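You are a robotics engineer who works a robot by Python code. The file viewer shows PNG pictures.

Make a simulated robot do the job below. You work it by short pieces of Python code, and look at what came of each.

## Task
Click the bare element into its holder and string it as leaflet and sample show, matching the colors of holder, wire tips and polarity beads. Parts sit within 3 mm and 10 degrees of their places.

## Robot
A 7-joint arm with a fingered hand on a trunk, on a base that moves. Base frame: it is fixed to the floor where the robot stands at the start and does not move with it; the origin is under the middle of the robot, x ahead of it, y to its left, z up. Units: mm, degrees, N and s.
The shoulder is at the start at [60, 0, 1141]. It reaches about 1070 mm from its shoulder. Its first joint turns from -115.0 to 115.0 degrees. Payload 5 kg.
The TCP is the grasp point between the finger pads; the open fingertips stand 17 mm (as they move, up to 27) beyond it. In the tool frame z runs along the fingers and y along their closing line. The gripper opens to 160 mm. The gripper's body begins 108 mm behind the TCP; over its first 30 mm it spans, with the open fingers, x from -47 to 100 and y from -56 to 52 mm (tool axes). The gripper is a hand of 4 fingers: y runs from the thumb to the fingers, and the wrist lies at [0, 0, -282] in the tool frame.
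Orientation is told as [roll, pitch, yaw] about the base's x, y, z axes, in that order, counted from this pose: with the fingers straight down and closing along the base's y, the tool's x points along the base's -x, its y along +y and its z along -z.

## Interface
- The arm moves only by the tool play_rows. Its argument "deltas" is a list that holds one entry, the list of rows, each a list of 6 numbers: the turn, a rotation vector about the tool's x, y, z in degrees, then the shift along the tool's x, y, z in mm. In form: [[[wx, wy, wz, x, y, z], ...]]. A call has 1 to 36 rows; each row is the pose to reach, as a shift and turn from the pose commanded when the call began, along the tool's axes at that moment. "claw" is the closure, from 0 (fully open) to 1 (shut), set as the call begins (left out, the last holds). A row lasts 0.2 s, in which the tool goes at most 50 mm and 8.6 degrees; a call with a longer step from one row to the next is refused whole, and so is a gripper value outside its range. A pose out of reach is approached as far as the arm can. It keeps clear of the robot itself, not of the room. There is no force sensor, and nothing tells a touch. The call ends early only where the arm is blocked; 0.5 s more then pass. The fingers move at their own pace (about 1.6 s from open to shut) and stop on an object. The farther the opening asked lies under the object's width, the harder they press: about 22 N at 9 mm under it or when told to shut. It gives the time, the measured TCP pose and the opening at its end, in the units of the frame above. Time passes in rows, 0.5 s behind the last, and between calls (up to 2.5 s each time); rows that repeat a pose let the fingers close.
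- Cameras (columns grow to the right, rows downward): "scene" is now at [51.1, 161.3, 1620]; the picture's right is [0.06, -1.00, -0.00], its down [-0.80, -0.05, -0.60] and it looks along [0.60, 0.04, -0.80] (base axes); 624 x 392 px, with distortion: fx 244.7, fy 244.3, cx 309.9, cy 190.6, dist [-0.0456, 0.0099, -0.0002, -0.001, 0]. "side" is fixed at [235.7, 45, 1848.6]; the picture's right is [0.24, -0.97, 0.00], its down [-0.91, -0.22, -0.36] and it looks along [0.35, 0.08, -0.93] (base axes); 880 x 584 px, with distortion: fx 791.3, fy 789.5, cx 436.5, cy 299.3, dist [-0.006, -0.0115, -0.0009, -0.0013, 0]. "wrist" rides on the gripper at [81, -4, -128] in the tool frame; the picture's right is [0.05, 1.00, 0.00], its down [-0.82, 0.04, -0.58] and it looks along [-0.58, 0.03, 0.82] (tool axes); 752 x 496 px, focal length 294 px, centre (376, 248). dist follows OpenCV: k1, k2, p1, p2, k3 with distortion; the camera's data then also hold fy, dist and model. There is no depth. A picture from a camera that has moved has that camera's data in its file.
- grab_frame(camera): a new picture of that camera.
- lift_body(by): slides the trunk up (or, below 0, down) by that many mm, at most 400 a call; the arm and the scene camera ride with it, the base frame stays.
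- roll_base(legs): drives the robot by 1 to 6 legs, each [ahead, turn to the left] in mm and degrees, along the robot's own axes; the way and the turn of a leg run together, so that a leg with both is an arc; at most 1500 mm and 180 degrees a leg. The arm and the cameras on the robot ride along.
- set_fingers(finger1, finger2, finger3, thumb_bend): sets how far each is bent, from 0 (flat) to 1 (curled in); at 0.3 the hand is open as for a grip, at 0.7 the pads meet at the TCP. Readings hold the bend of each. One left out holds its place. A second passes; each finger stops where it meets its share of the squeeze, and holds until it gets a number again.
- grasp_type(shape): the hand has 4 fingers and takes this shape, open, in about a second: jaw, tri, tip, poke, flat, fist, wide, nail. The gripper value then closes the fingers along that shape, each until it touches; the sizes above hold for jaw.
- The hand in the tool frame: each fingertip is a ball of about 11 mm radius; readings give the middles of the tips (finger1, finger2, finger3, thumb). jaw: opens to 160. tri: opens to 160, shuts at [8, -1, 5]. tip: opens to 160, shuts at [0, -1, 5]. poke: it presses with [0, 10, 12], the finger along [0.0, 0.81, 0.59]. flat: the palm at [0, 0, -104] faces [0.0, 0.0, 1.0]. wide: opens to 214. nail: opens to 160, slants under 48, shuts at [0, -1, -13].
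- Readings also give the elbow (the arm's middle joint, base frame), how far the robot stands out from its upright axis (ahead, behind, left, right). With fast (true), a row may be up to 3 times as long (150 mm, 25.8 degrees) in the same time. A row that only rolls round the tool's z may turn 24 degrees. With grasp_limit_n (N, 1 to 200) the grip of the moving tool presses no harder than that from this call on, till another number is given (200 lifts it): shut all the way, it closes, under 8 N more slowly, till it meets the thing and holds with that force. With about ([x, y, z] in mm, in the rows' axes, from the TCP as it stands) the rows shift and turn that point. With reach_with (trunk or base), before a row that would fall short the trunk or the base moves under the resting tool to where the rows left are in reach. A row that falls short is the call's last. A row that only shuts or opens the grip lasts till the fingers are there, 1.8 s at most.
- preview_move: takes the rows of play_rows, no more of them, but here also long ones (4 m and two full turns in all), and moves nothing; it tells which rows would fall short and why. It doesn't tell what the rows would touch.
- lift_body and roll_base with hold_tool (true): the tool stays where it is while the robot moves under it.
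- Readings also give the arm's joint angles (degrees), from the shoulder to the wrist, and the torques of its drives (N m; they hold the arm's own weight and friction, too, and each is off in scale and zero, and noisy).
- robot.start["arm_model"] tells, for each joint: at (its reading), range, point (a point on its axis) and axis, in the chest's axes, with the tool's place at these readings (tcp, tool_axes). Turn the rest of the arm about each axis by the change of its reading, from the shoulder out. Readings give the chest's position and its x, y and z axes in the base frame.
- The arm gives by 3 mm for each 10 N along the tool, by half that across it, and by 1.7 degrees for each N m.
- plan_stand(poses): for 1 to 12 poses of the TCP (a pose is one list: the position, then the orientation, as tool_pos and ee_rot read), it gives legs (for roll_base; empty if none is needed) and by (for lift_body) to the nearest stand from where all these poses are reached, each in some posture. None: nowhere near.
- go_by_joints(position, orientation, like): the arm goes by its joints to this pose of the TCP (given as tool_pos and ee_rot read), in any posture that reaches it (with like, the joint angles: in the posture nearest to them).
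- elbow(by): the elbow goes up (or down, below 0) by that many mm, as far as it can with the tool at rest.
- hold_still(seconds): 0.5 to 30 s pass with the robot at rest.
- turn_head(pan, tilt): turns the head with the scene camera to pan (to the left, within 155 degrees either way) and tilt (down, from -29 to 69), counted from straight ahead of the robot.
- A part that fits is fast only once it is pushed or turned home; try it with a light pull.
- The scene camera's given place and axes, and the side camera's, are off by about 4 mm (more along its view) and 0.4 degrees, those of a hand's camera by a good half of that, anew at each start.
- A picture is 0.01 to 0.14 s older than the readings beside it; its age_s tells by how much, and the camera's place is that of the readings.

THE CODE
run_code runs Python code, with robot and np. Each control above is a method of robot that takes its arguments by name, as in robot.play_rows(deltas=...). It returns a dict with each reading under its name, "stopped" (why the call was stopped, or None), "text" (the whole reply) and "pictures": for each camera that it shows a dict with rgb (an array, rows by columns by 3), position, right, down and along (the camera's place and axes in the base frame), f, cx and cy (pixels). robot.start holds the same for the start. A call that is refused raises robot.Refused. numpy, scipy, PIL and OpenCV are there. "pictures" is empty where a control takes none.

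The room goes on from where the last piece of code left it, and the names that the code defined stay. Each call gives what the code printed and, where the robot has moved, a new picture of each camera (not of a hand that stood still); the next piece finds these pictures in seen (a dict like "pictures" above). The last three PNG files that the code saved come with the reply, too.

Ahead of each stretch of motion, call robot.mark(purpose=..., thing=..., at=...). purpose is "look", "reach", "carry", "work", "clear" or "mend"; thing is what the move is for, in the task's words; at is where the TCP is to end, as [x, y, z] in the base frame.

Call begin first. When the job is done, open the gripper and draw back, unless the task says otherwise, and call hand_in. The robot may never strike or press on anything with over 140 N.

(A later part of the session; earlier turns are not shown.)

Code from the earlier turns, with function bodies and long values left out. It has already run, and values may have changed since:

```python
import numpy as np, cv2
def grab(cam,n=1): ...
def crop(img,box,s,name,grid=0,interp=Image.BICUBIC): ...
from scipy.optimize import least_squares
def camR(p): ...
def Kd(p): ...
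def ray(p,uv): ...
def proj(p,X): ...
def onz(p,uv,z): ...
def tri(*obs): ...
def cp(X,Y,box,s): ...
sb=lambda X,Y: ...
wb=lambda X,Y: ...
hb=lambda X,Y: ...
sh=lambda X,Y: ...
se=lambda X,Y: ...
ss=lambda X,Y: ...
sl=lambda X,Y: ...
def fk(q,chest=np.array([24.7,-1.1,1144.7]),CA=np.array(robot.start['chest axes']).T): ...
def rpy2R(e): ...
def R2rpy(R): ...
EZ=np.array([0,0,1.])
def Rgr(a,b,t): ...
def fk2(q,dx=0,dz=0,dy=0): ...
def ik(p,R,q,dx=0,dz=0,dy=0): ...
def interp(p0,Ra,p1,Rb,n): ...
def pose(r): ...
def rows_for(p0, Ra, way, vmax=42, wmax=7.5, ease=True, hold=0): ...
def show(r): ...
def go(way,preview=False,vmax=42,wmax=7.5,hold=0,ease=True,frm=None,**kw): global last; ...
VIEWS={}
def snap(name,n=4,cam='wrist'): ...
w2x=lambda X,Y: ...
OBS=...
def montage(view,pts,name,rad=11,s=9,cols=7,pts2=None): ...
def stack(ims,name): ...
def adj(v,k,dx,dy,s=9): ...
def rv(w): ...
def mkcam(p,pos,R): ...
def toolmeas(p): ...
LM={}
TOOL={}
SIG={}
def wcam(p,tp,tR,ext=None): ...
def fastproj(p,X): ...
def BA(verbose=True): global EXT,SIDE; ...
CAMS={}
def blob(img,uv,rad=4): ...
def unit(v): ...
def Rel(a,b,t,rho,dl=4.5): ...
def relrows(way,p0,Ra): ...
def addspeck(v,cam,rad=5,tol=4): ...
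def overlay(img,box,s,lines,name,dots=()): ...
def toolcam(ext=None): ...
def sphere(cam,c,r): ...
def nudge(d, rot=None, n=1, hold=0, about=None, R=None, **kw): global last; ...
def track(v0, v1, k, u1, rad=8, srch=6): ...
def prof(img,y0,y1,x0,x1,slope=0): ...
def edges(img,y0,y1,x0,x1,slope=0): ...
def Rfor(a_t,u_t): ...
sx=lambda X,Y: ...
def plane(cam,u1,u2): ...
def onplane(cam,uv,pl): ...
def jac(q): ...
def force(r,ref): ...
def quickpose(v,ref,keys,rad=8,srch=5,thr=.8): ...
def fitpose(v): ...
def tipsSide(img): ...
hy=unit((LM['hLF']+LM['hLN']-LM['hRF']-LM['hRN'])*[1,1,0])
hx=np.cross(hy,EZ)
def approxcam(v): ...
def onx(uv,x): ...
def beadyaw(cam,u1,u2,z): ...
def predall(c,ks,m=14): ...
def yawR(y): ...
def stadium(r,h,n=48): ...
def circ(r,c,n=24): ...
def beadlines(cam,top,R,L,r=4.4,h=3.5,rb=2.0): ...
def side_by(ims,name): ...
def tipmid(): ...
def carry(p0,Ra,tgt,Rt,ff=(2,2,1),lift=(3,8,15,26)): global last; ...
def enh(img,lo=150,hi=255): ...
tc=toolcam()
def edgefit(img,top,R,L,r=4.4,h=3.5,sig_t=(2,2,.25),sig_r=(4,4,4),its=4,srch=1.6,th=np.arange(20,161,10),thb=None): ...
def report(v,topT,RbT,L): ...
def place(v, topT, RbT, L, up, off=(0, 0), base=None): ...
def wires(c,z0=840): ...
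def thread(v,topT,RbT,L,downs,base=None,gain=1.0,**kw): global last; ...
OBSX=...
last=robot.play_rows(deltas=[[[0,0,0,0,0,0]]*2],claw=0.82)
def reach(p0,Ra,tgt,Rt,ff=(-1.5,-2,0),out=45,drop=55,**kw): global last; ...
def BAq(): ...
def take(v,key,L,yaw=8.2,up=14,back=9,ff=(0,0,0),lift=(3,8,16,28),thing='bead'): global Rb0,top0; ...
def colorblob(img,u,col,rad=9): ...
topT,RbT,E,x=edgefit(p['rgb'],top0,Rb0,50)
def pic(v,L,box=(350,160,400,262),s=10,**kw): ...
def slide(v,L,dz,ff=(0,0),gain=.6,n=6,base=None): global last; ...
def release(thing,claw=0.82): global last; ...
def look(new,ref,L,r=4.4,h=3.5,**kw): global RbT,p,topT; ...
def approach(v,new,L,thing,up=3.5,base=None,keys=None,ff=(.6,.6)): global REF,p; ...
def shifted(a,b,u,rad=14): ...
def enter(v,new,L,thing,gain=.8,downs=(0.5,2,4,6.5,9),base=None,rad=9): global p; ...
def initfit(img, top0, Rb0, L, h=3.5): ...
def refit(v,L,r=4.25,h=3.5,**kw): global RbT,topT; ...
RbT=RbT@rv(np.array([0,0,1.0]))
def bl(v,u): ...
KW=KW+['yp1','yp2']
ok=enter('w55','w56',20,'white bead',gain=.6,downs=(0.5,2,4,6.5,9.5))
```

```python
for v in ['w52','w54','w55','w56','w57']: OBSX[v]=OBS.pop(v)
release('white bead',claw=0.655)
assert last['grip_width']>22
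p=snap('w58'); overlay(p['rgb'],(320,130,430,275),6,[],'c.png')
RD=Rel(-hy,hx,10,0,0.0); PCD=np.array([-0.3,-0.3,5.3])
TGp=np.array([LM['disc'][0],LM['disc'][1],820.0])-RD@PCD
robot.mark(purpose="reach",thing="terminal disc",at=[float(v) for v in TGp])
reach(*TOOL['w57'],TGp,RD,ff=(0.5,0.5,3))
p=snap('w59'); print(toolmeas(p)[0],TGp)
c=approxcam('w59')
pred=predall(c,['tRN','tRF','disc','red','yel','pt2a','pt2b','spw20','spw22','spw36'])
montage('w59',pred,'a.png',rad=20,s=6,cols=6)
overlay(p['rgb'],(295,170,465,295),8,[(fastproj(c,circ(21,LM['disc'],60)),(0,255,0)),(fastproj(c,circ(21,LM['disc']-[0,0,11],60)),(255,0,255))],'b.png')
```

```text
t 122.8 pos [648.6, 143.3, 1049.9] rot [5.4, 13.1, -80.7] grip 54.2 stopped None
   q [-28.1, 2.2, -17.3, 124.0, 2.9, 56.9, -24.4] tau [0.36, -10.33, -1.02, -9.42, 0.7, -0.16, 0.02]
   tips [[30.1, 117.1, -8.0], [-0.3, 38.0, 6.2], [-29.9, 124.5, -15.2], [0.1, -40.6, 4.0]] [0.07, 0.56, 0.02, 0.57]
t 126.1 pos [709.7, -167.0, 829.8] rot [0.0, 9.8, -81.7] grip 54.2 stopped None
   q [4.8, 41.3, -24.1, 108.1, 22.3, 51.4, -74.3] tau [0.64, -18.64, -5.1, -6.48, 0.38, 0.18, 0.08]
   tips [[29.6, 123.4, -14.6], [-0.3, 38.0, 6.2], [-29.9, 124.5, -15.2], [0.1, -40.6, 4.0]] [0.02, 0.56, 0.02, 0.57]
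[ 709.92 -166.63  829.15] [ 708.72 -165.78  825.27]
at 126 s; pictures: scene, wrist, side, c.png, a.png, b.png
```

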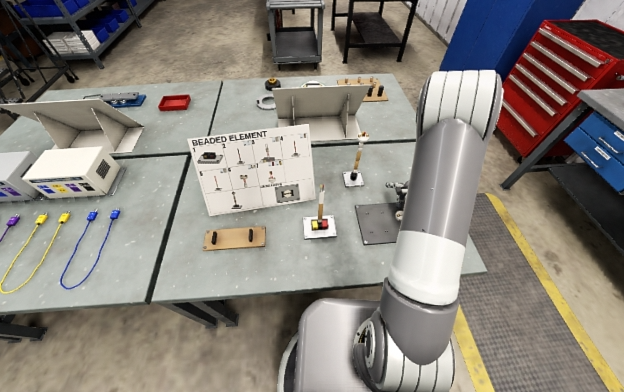

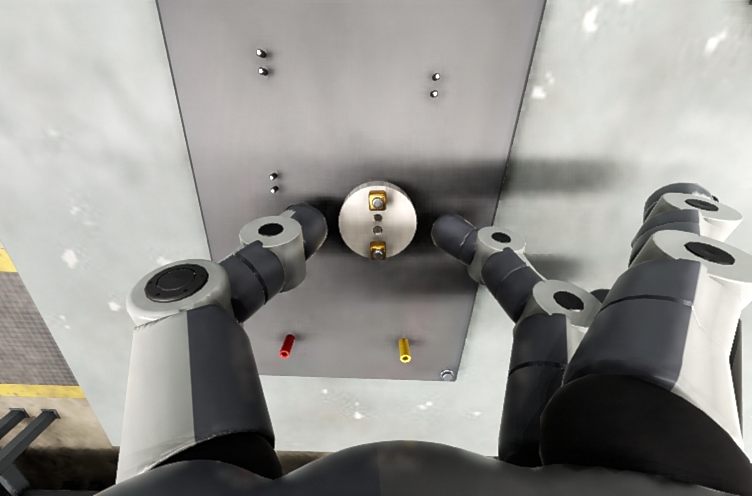

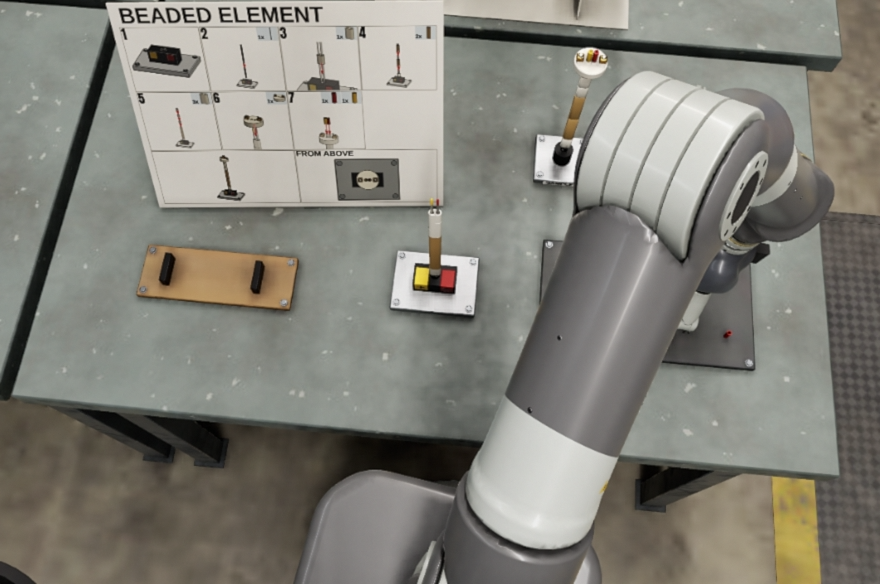

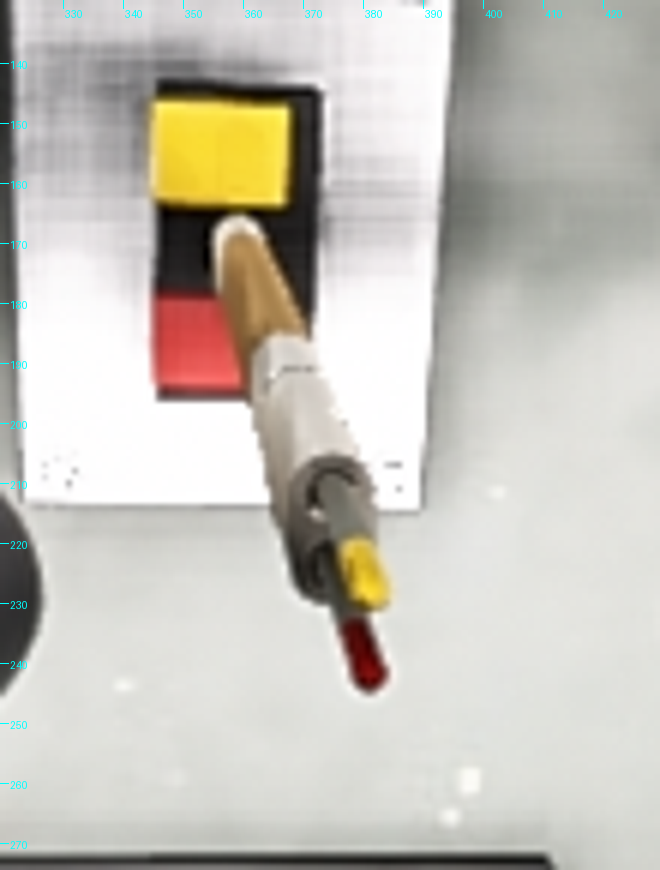

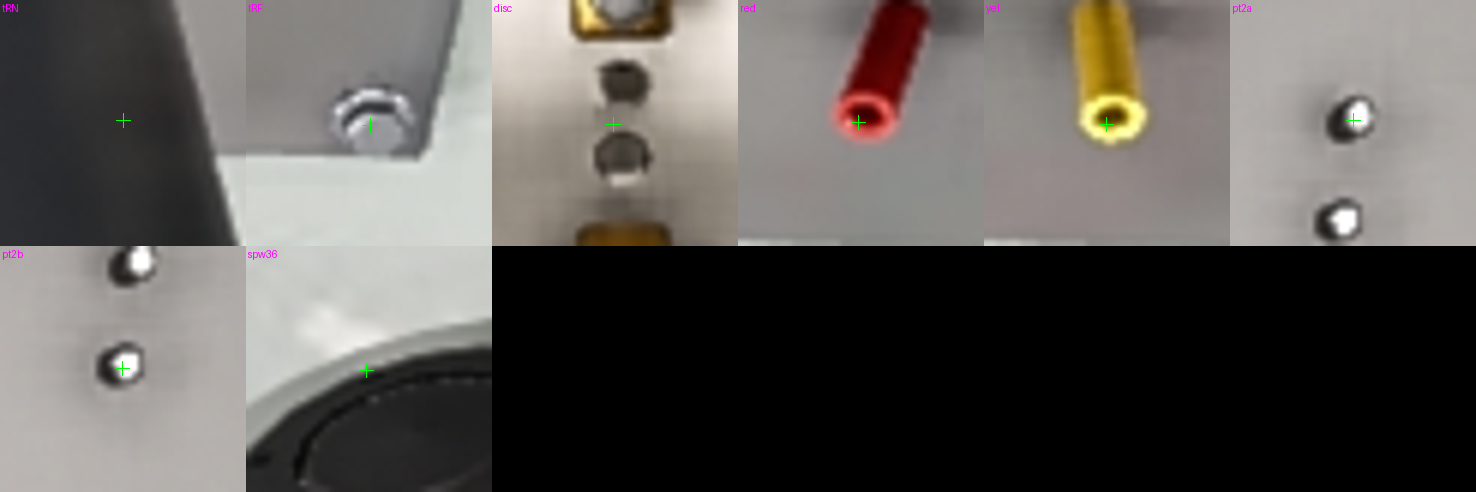

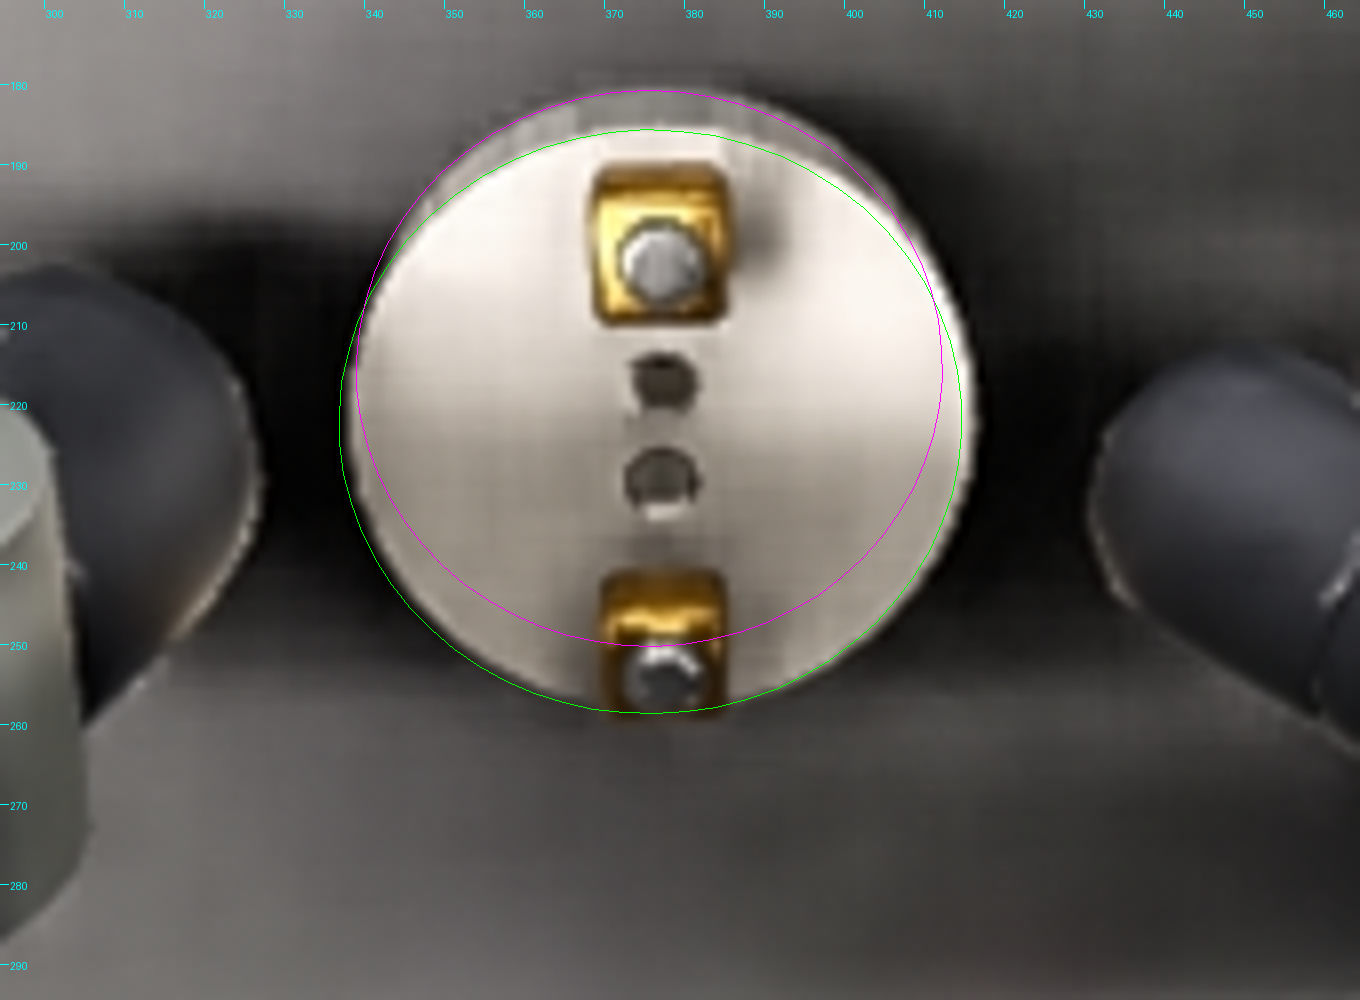

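```python
OBS['w59']={k:tuple(pred[k]) for k in ['tRF','disc','red','yel','pt2a','pt2b']}
for k,d in {'tRF':(2,-3),'disc':(10,-3),'red':(7,-5),'yel':(7,-6),'pt2a':(4,-5),'pt2b':(3,-4)}.items(): adj('w59',k,*d,s=6)
for k,u in {'pw2a':(261,52),'pw2b':(263,70),'pw3a':(272,176),'pw3b':(274,189)}.items(): OBS['w59'][k]=bl('w59',u); SIG[k]=.5
OBS['w51']['pw2a']=bl('w51',(381,106)); OBS['w51']['pw2b']=bl('w51',(380,122))
BAq(); print(LM['disc'],LM['pw2a'],LM['pw2b'])
for k in ('pw3a','pw3b'): LM[k]=onz(CAMS['w59'],OBS['w59'][k],LM['pw2a'][2])
c=CAMS['w59']; a,b=onz(c,(377,202.5),829),onz(c,(377.6,254.3),829); DY=np.degrees(np.arctan2(-(a-b)[0],(a-b)[1])); print('disc yaw',DY,np.linalg.norm(a-b),(a+b)/2)
tp,tR=TOOL['w59']; o,v=ray(tc,(378.9,231)); print(o+v*((PCD-o)@v))
PCD=np.array([-0.5,0,5.2])
d=np.array([LM['disc'][0],LM['disc'][1],819.6])-(tp+tR@PCD); print(tp,d); REF=last
nudge(d,n=2); print('F',force(last,REF))
p=snap('w60'); quickpose('w60','w59',['tRF','red','yel','pt2a','pt2b','pw2a','pw2b','pw3a','pw3b','disc'],rad=7,thr=.7)
tp,tR=TOOL['w60']; print('pinch',tp+tR@PCD,'tips',[tp+tR@np.array(last['fingertips'][i]) for i in (1,3)],'disc',LM['disc'])
c=CAMS['w60']; overlay(p['rgb'],(295,170,465,295),8,[(fastproj(c,circ(21,LM['disc'],60)),(0,255,0)),(fastproj(c,circ(21,LM['disc']-[0,0,11],60)),(255,0,255))],'b.png')
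```

```text
EXT [ 0.51 -1.52  1.19  0.07 -0.05  0.15] sd [0.57 0.64 0.73 0.07 0.07 0.06] SIDE [-0.44 -0.42  2.56 -0.07  0.02 -0.  ] pp [-0.01  0.03]
w59 dpose [-0.55 -0.19  0.49 -0.   -0.    0.02] rms 0.11 {}
s0 {}
[ 708.43 -165.23  818.95] [641.8  -97.81 814.57] [ 642.85 -104.75  814.63]
disc yaw 11.866593534805585 28.433524592507 [ 708.2 -164.5  829. ]
[-0.78  0.19  4.98]
[ 709.37 -166.82  829.64] [-0.87  1.2  -4.83]
t 127.0 pos [708.4, -166.9, 827.4] rot [0.1, 9.6, -81.7] grip 55.2 stopped None
   q [4.9, 41.4, -23.9, 108.5, 22.7, 50.7, -74.3] tau [-0.3, -16.43, -4.68, -4.4, 0.39, 0.56, 0.15]
   tips [[29.6, 123.4, -14.6], [-0.3, 38.0, 6.2], [-29.9, 124.5, -15.2], [0.1, -40.6, 4.0]] [0.02, 0.56, 0.02, 0.56]
F [ 1.55 -1.77  3.61]
w60 tool [ 708.61 -166.22  827.14] [  0.02   9.6  -81.74] d [ 0.24  0.42 -0.16  0.02  0.01 -0.01] n 10 res {'tRF': 0.4, 'red': 0.1, 'yel': 0.2, 'pt2a': 0.1, 'pt2b': 0.1, 'pw2a': 0.0, 'pw2b': 0.2, 'pw3a': 0.1, 'pw3b': 0.1, 'disc': 0.2}
pinch [ 708.56 -165.84  821.93] tips [array([ 746.11, -160.03,  820.99]), array([ 668.32, -171.29,  823.2 ])] disc [ 708.43 -165.23  818.95]
at 127 s; pictures: scene, wrist, side, b.png
```

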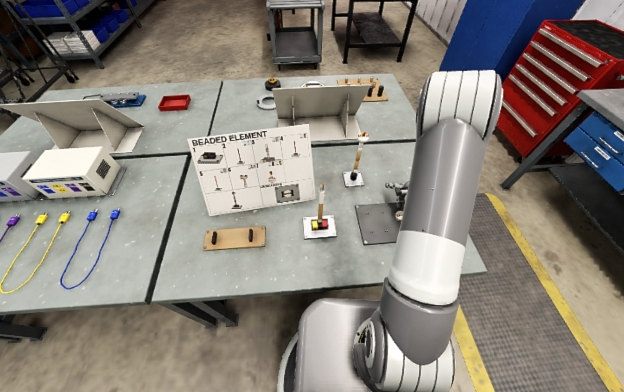

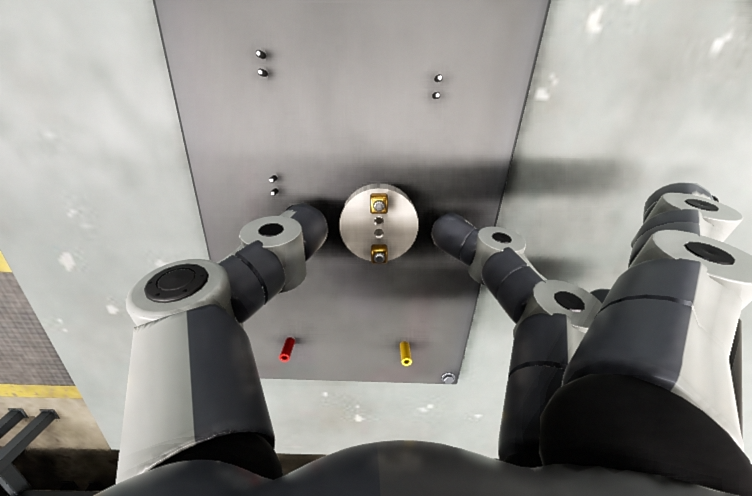

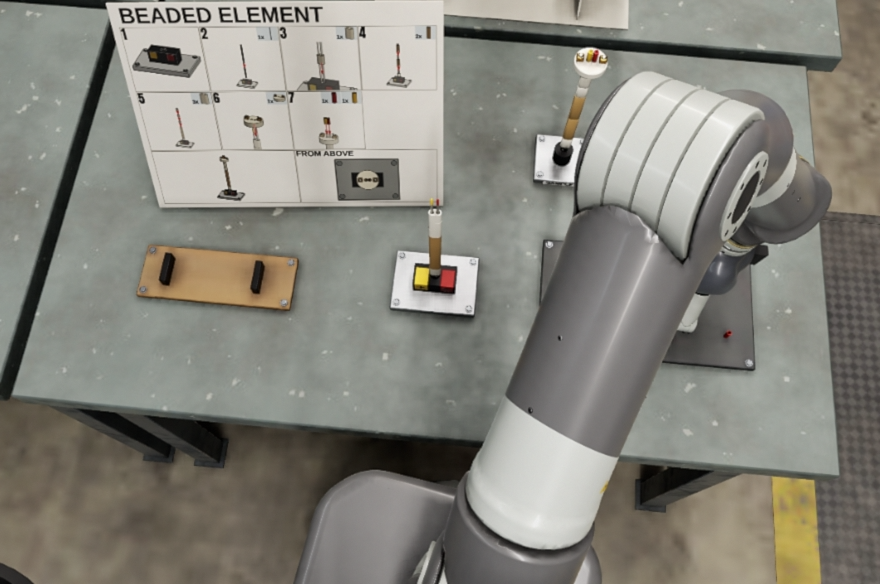

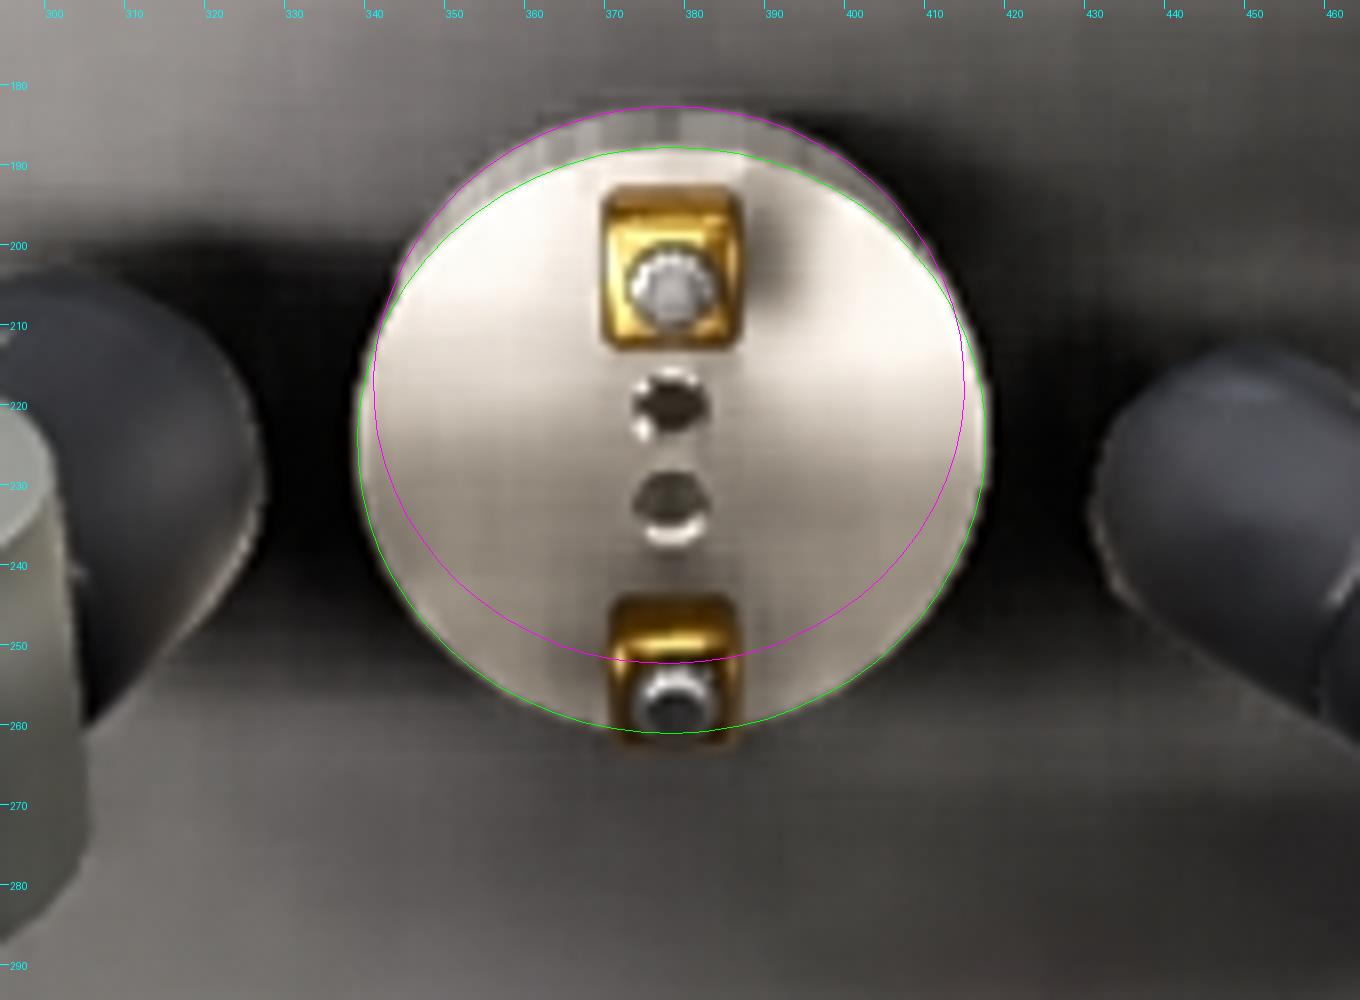

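```python
nudge([-0.1,0.7,0],claw=1.0,grasp_limit_n=9,hold=4); print('F',force(last,REF))
p=snap('w61'); quickpose('w61','w60',['tRF','red','yel','pt2a','pt2b','pw2a','pw2b','pw3a','pw3b'],rad=7,thr=.7)
tp,tR=TOOL['w61']; print('tips',[tp+tR@np.array(last['fingertips'][i]) for i in (1,3)],'disc',LM['disc'])
c=CAMS['w61']; overlay(p['rgb'],(295,170,465,295),8,[(fastproj(c,circ(21,LM['disc'],60)),(0,255,0)),(fastproj(c,circ(21,LM['disc']-[0,0,11],60)),(255,0,255))],'b.png')
```

```text
t 128.5 pos [708.4, -165.1, 826.1] rot [-0.6, 9.6, -82.0] grip 38.4 stopped None
   q [4.6, 41.5, -24.1, 108.3, 22.4, 51.1, -74.0] tau [0.89, -17.5, -4.26, -6.34, 0.67, -0.26, 0.04]
   tips [[29.5, 118.9, -9.7], [-0.1, 27.8, 6.0], [-30.0, 118.9, -10.2], [0.1, -31.5, 3.8]] [0.07, 0.62, 0.06, 0.6]
F [-1.83  0.14  4.38]
w61 tool [ 707.47 -165.26  826.76] [ -0.52   9.67 -81.91] d [-0.45 -0.12  0.52  0.08  0.02  0.13] n 9 res {'tRF': 0.4, 'red': 0.2, 'yel': 0.2, 'pt2a': 0.2, 'pt2b': 0.1, 'pw2a': 0.2, 'pw2b': 0.2, 'pw3a': 0.2, 'pw3b': 0.3}
tips [array([ 734.8 , -160.42,  820.58]), array([ 676.15, -169.02,  823.31])] disc [ 708.43 -165.23  818.95]
at 128 s; pictures: scene, wrist, side, b.png
```

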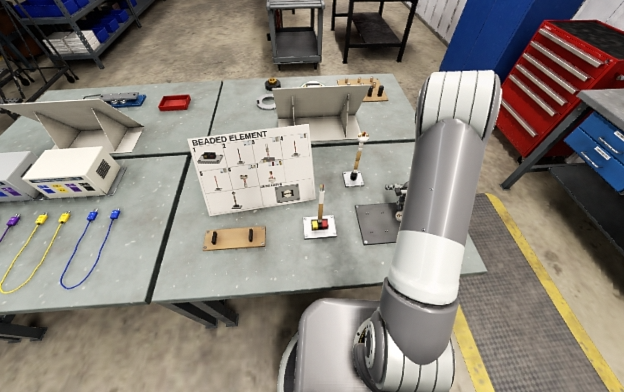

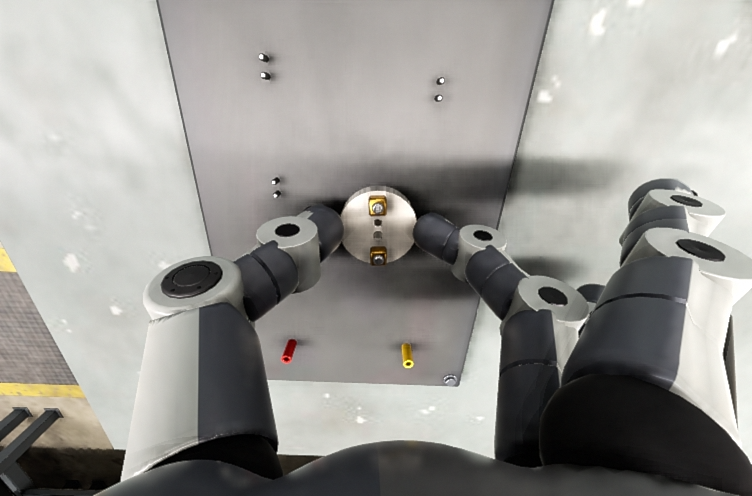

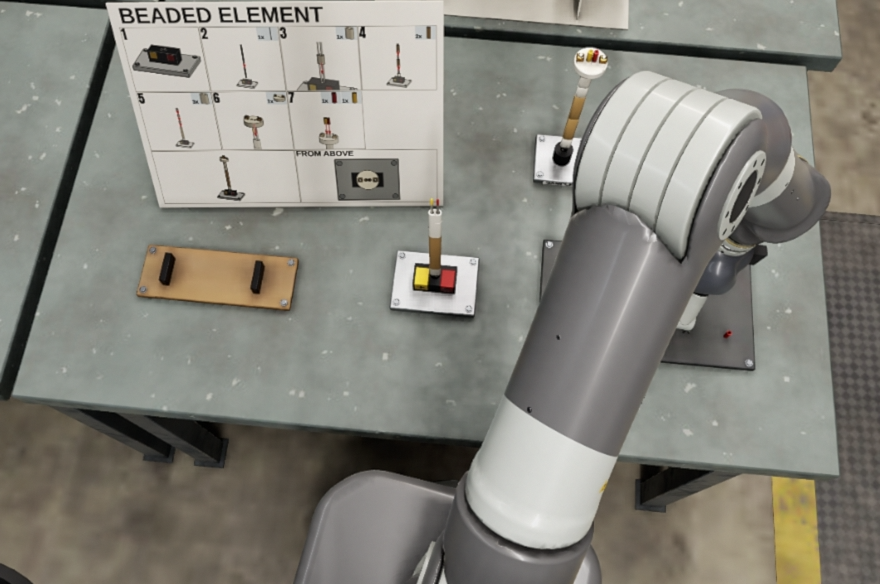

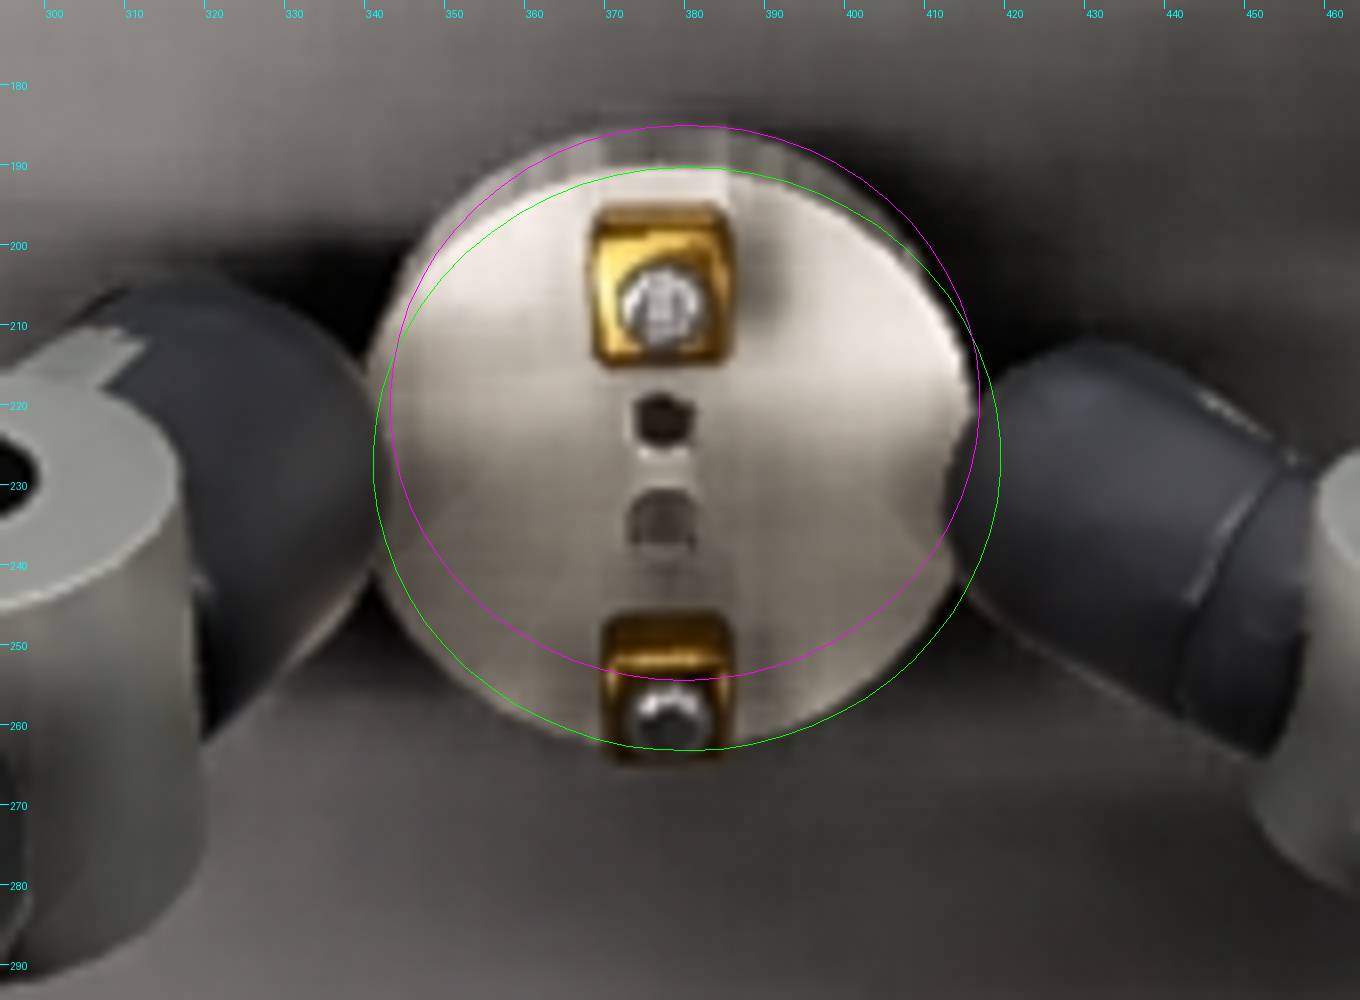

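```python
from PIL import Image
Image.fromarray(VIEWS['w61']['rgb']).resize((1504,992),Image.LANCZOS).save('a.png')
side_by([overlay(VIEWS['w61']['rgb'],(310,160,450,290),7,[],None)],'b.png')
print(RD, PCD, DY, tc)
```

```text
[[-0.14  0.99 -0.02]
 [ 0.97  0.14  0.17]
 [ 0.17  0.   -0.98]] [-0.5  0.   5.2] 11.866593534805585 {'position': array([  81.91,   -5.54, -126.89]), 'right': array([0.05, 1.  , 0.  ]), 'down': array([-0.81,  0.04, -0.58]), 'along': array([-0.58,  0.03,  0.82]), 'f': 294.2, 'cx': 375.5, 'cy': 247.5, 'age_s': 0.027, 'rgb': array([[[134, 128, 123],
        [142, 136, 130],
        [143, 136, 132],
        ...,
        [254, 255, 254],
        [255, 255, 254],
        [254, 255, 254]],

       [[127, 121, 117],
        [134, 128, 123],
        [139, 133, 128],
        ...,
        [255, 255, 254],
        [254, 254, 254],
        [255, 255, 254]],

       [[119, 114, 109],
        [123, 118, 113],
        [132, 126, 121],
        ...,
        [254, 255, 253],
        [255, 255, 254],
        [254, 255, 254]],

       ...,

       [[171, 173, 166],
        [170, 171, 164],
        [170, 171, 163],
        ...,
        [124, 116, 114],
        [121, 114, 112],
        [120, 112, 110]],

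       [[172, 173, 166],
        [172, 172, 165],
        [173, 174, 166],
        ...,
        [124, 117, 114],
        [121, 114, 112],
        [120, 113, 110]],

       [[169, 170, 162],
        [172, 172, 166],
        [176, 176, 170],
        ...,
        [123, 116, 113],
        [120, 113, 111],
        [118, 112, 109]]], shape=(496, 752, 3), dtype=uint8), 'r': {'stopped': None, 'text': 'taken', 'taken': '', 'pictures': {'wrist': {'position': array([549.5, 373.4, 995.5]), 'right': array([0.95, 0.12, 0.3 ]), 'down': array([ 0.18, -0.96, -0.2 ]), 'along': array([ 0.26,  0.25, -0.93]), 'f': 294.2, 'cx': 376.0, 'cy': 248.0, 'age_s': 0.027, 'rgb': array([[[128, 123, 117],
        [135, 130, 124],
        [138, 131, 127],
        ...,
        [255, 255, 255],
        [254, 254, 254],
        [255, 255, 255]],

       [[121, 116, 111],
        [128, 123, 118],
        [134, 128, 124],
        ...,
        [255, 255, 254],
        [254, 254, 254],
        [254, 255, 254]],

       [[114, 109, 104],
        [118, 113, 108],
        [128, 122, 117],
        ...,
        [254, 255, 253],
        [255, 255, 254],
        [254, 255, 255]],

       ...,

       [[166, 167, 160],
        [164, 164, 158],
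        [165, 165, 158],
        ...,
        [120, 112, 110],
        [116, 109, 107],
        [113, 106, 104]],

       [[165, 166, 159],
        [167, 167, 160],
        [166, 166, 160],
        ...,
        [119, 111, 108],
        [116, 109, 107],
        [115, 109, 106]],

       [[162, 163, 156],
        [164, 165, 159],
        [168, 168, 163],
        ...,
        [119, 111, 109],
        [115, 109, 106],
        [113, 107, 104]]], shape=(496, 752, 3), dtype=uint8)}}}, 'tp': array([588.6, 418.7, 857. ]), 'tR': array([[-0.25,  0.96,  0.11],
       [ 0.65,  0.08,  0.76],
       [ 0.72,  0.26, -0.64]])}
at 128 s; pictures: a.png, b.png
```

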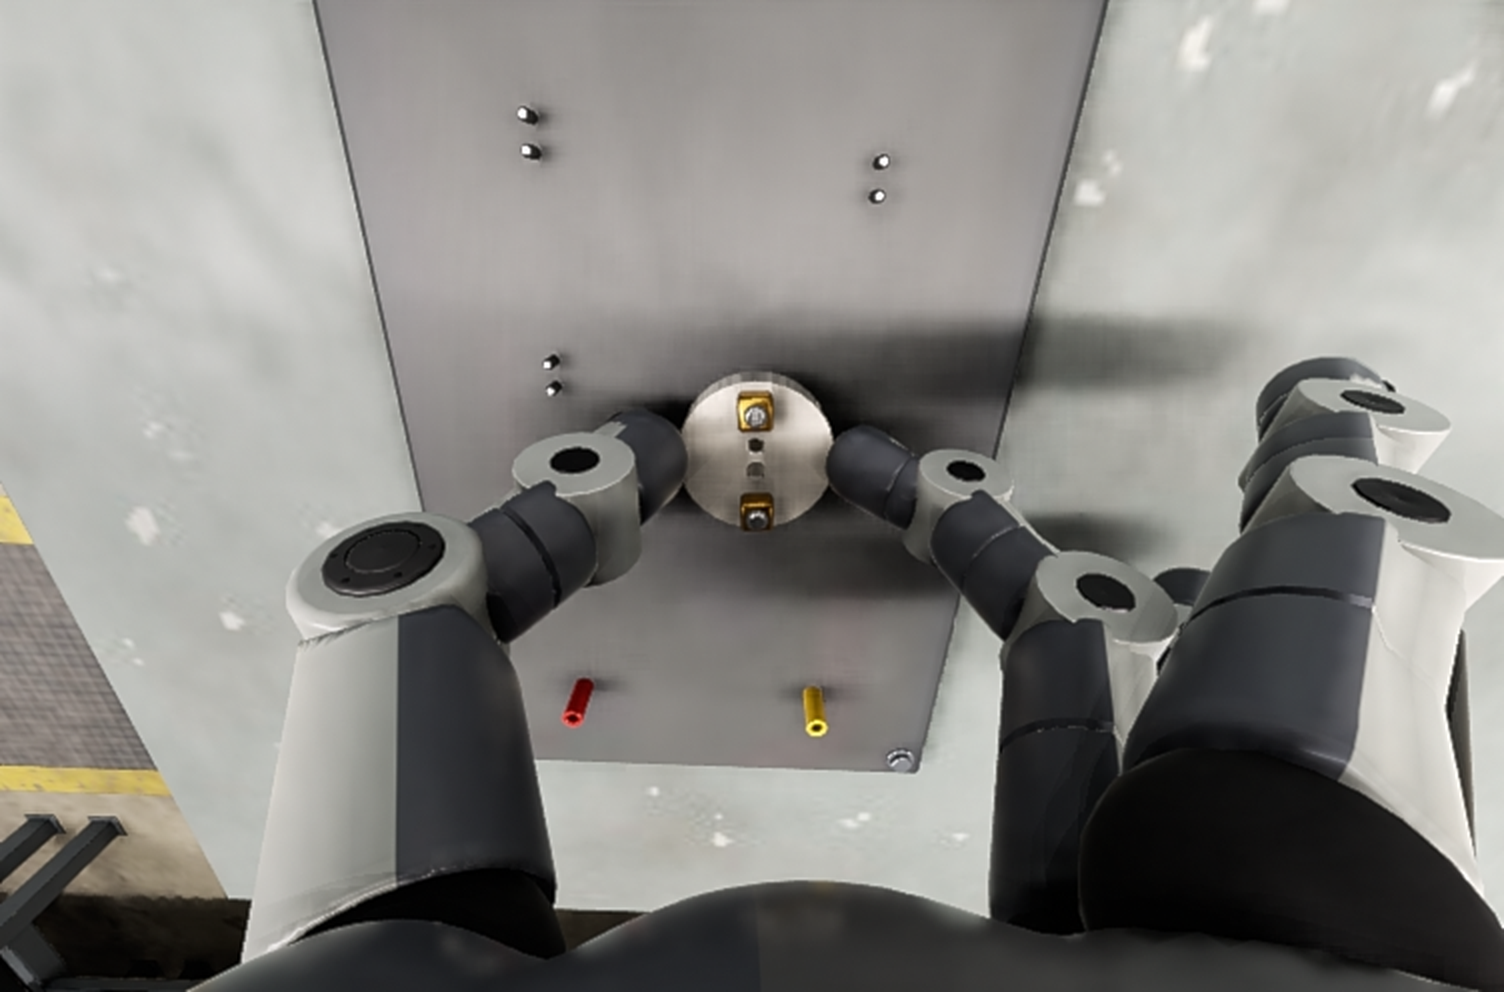

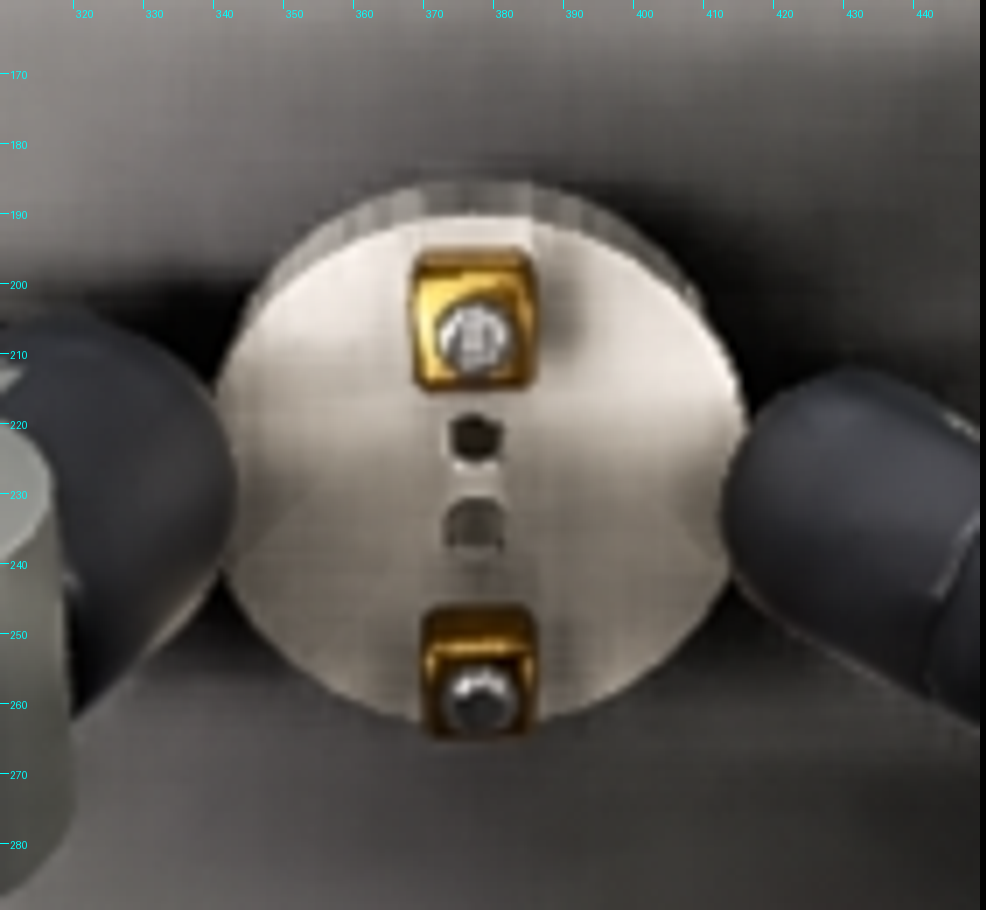

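```python
DL=11.0
def disclines(cam,top,R,r=21,rb=2.2):
    W=lambda P:fastproj(cam,top+P@R.T)
    out=[(W(circ(r,(0,0,0),48)),(0,255,0)),(W(circ(r,(0,0,-DL),48)),(255,0,255))]
    for y in (3.5,-3.5): out+=[(W(circ(rb,(0,y,0))),(0,255,0)),(W(circ(rb,(0,y,-DL))),(0,160,255))]
    for y in (14.2,-14.2): out+=[(W(circ(2.5,(0,y,10))),(255,0,0))]
    return out
def discfit(img,top,R,sig_t=(2,2,1.),sig_r=(3,3,5),its=5,srch=2.2,r=21.,rb=2.2):
    g=cv2.GaussianBlur(img.astype(np.float32),(0,0),.5); x=np.zeros(9)
    def arc(t): t=np.radians(t); return np.c_[np.cos(t),np.sin(t),0*t]
    a1=arc(np.r_[np.arange(15,166,7.5),np.arange(205,252,7.5),np.arange(290,336,7.5)]); a2=arc(np.arange(45,136,7.5)); a3=arc(np.arange(0,360,30))
    def model(x):
        P=np.r_[a1*(r+x[6]),a2*(r+x[6])-[0,0,DL+x[8]],a3*(rb+x[7])+[0,3.5,0],a3*(rb+x[7])-[0,3.5,0]]; return P
    N=np.r_[a1,a2,a3,a3]
    def W(x,P): return fastproj(tc,top+R@x[:3]+P@(R@rv(x[3:6])).T)
    for it in range(its):
        P=model(x); u=W(x,P); n=W(x,P+.1*N)-u; n/=np.linalg.norm(n,axis=1)[:,None]; sr=srch if it<3 else 1.3; s=np.arange(-sr,sr+.01,.1); E=[];wt=[]
        for a,b in zip(u,n):
            f=lambda d:cv2.remap(g,(a[0]+b[0]*(s+d))[None].astype(np.float32),(a[1]+b[1]*(s+d))[None].astype(np.float32),cv2.INTER_CUBIC)[0]
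            gr=np.linalg.norm(f(.5)-f(-.5),axis=1); i=gr.argmax(); E.append(a+b*s[i]); wt.append(min(1,gr[i]/15)*(0<i<len(s)-1))
        E=np.array(E);wt=np.array(wt)
        fun=lambda x:np.r_[((W(x,model(x))-E)*n).sum(1)*wt/.4,x[:3]/sig_t,x[3:6]/sig_r,x[6]/.3,x[7]/.3,x[8]/.7]
        x=least_squares(fun,x,loss='soft_l1').x
    return top+R@x[:3],R@rv(x[3:6]),E[wt>.3],x
p0,Ra=TOOL['w61']; top0=Ra.T@(LM['disc']-p0-hx*0.8); Rb0=Ra.T@yawR(DY-1)
dT,dR,E,x=discfit(VIEWS['w61']['rgb'],top0,Rb0,sig_t=(2,2,.5),sig_r=(1,1,5)); print(x)
print('world',p0+Ra@dT,(Ra@dR).round(3),'tool',dT)
side_by([overlay(VIEWS['w61']['rgb'],(325,175,430,275),9,disclines(tc,dT,dR,21+x[6],2.2+x[7]),None,dots=[(e,(255,0,0)) for e in E])],'a.png')
```

```text
[-0.75  0.34 -0.01 -0.23 -0.29  0.13  0.08 -0.06 -0.45]
world [ 706.84 -165.15  818.94] [[ 0.98 -0.19 -0.01]
 [ 0.19  0.98  0.  ]
 [ 0.01 -0.    1.  ]] tool [-1.12 -0.54  7.74]
at 128 s; pictures: a.png
```

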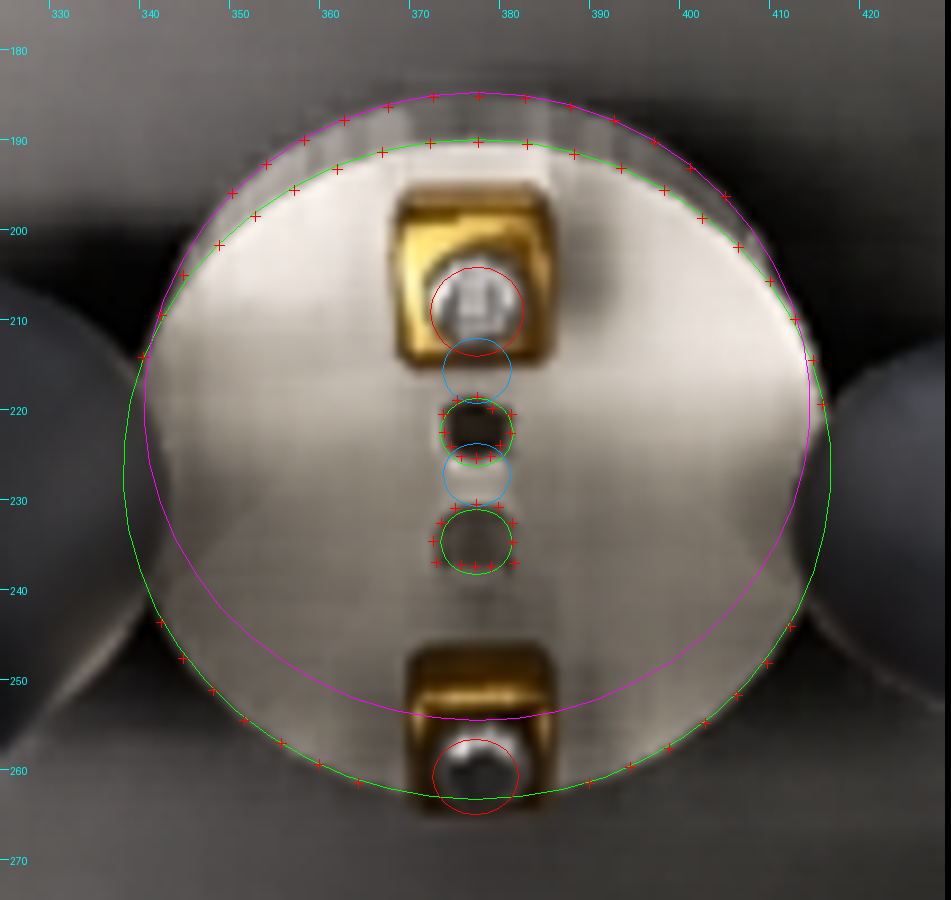

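```python
dT0,dR0=dT.copy(),dR.copy()
robot.mark(purpose="carry",thing="terminal disc",at=[707.5,-165.3,832.5])
rows=[[0,0,0,*map(float,Ra.T@np.array([0,0,z]))] for z in (2,4.5,7.5)]
last=robot.play_rows(deltas=[rows]); show(last)
p=snap('w62'); print(list(OBS['w61'].keys()))
quickpose('w62','w61',list(OBS['w61'].keys()),rad=5,srch=4,thr=.7)
dT,dR,E,x=discfit(p['rgb'],dT0,dR0); print(x, dT)
side_by([overlay(p['rgb'],(325,175,430,275),9,disclines(tc,dT,dR,21+x[6],2.2+x[7]),None,dots=[(e,(255,0,0)) for e in E])],'a.png')
```

```text
t 129.6 pos [708.7, -163.4, 833.8] rot [-0.2, 9.7, -81.7] grip 34.8 stopped None
   q [4.5, 40.8, -24.2, 108.5, 22.0, 51.4, -74.0] tau [1.55, -18.3, -4.95, -6.21, 0.2, 0.26, 0.04]
   tips [[29.8, 102.2, 0.9], [-0.1, 24.6, 4.7], [-29.9, 102.0, 0.5], [0.2, -27.2, 2.6]] [0.21, 0.64, 0.21, 0.61]
['tRF', 'red', 'yel', 'pt2a', 'pt2b', 'pw2a', 'pw2b', 'pw3a', 'pw3b']
w62 tool [ 708.29 -164.67  832.23] [ -0.19   9.72 -81.77] d [ 0.22 -0.94 -0.81  0.02  0.    0.03] n 9 res {'tRF': 0.5, 'red': 0.0, 'yel': 0.3, 'pt2a': 0.1, 'pt2b': 0.1, 'pw2a': 0.2, 'pw2b': 0.1, 'pw3a': 0.1, 'pw3b': 0.3}
[-0.67 -0.06 -0.23  2.53 15.23 -7.81 -0.3   0.12  1.33] [-1.25 -1.21  7.96]
at 130 s; pictures: scene, wrist, side, a.png
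```

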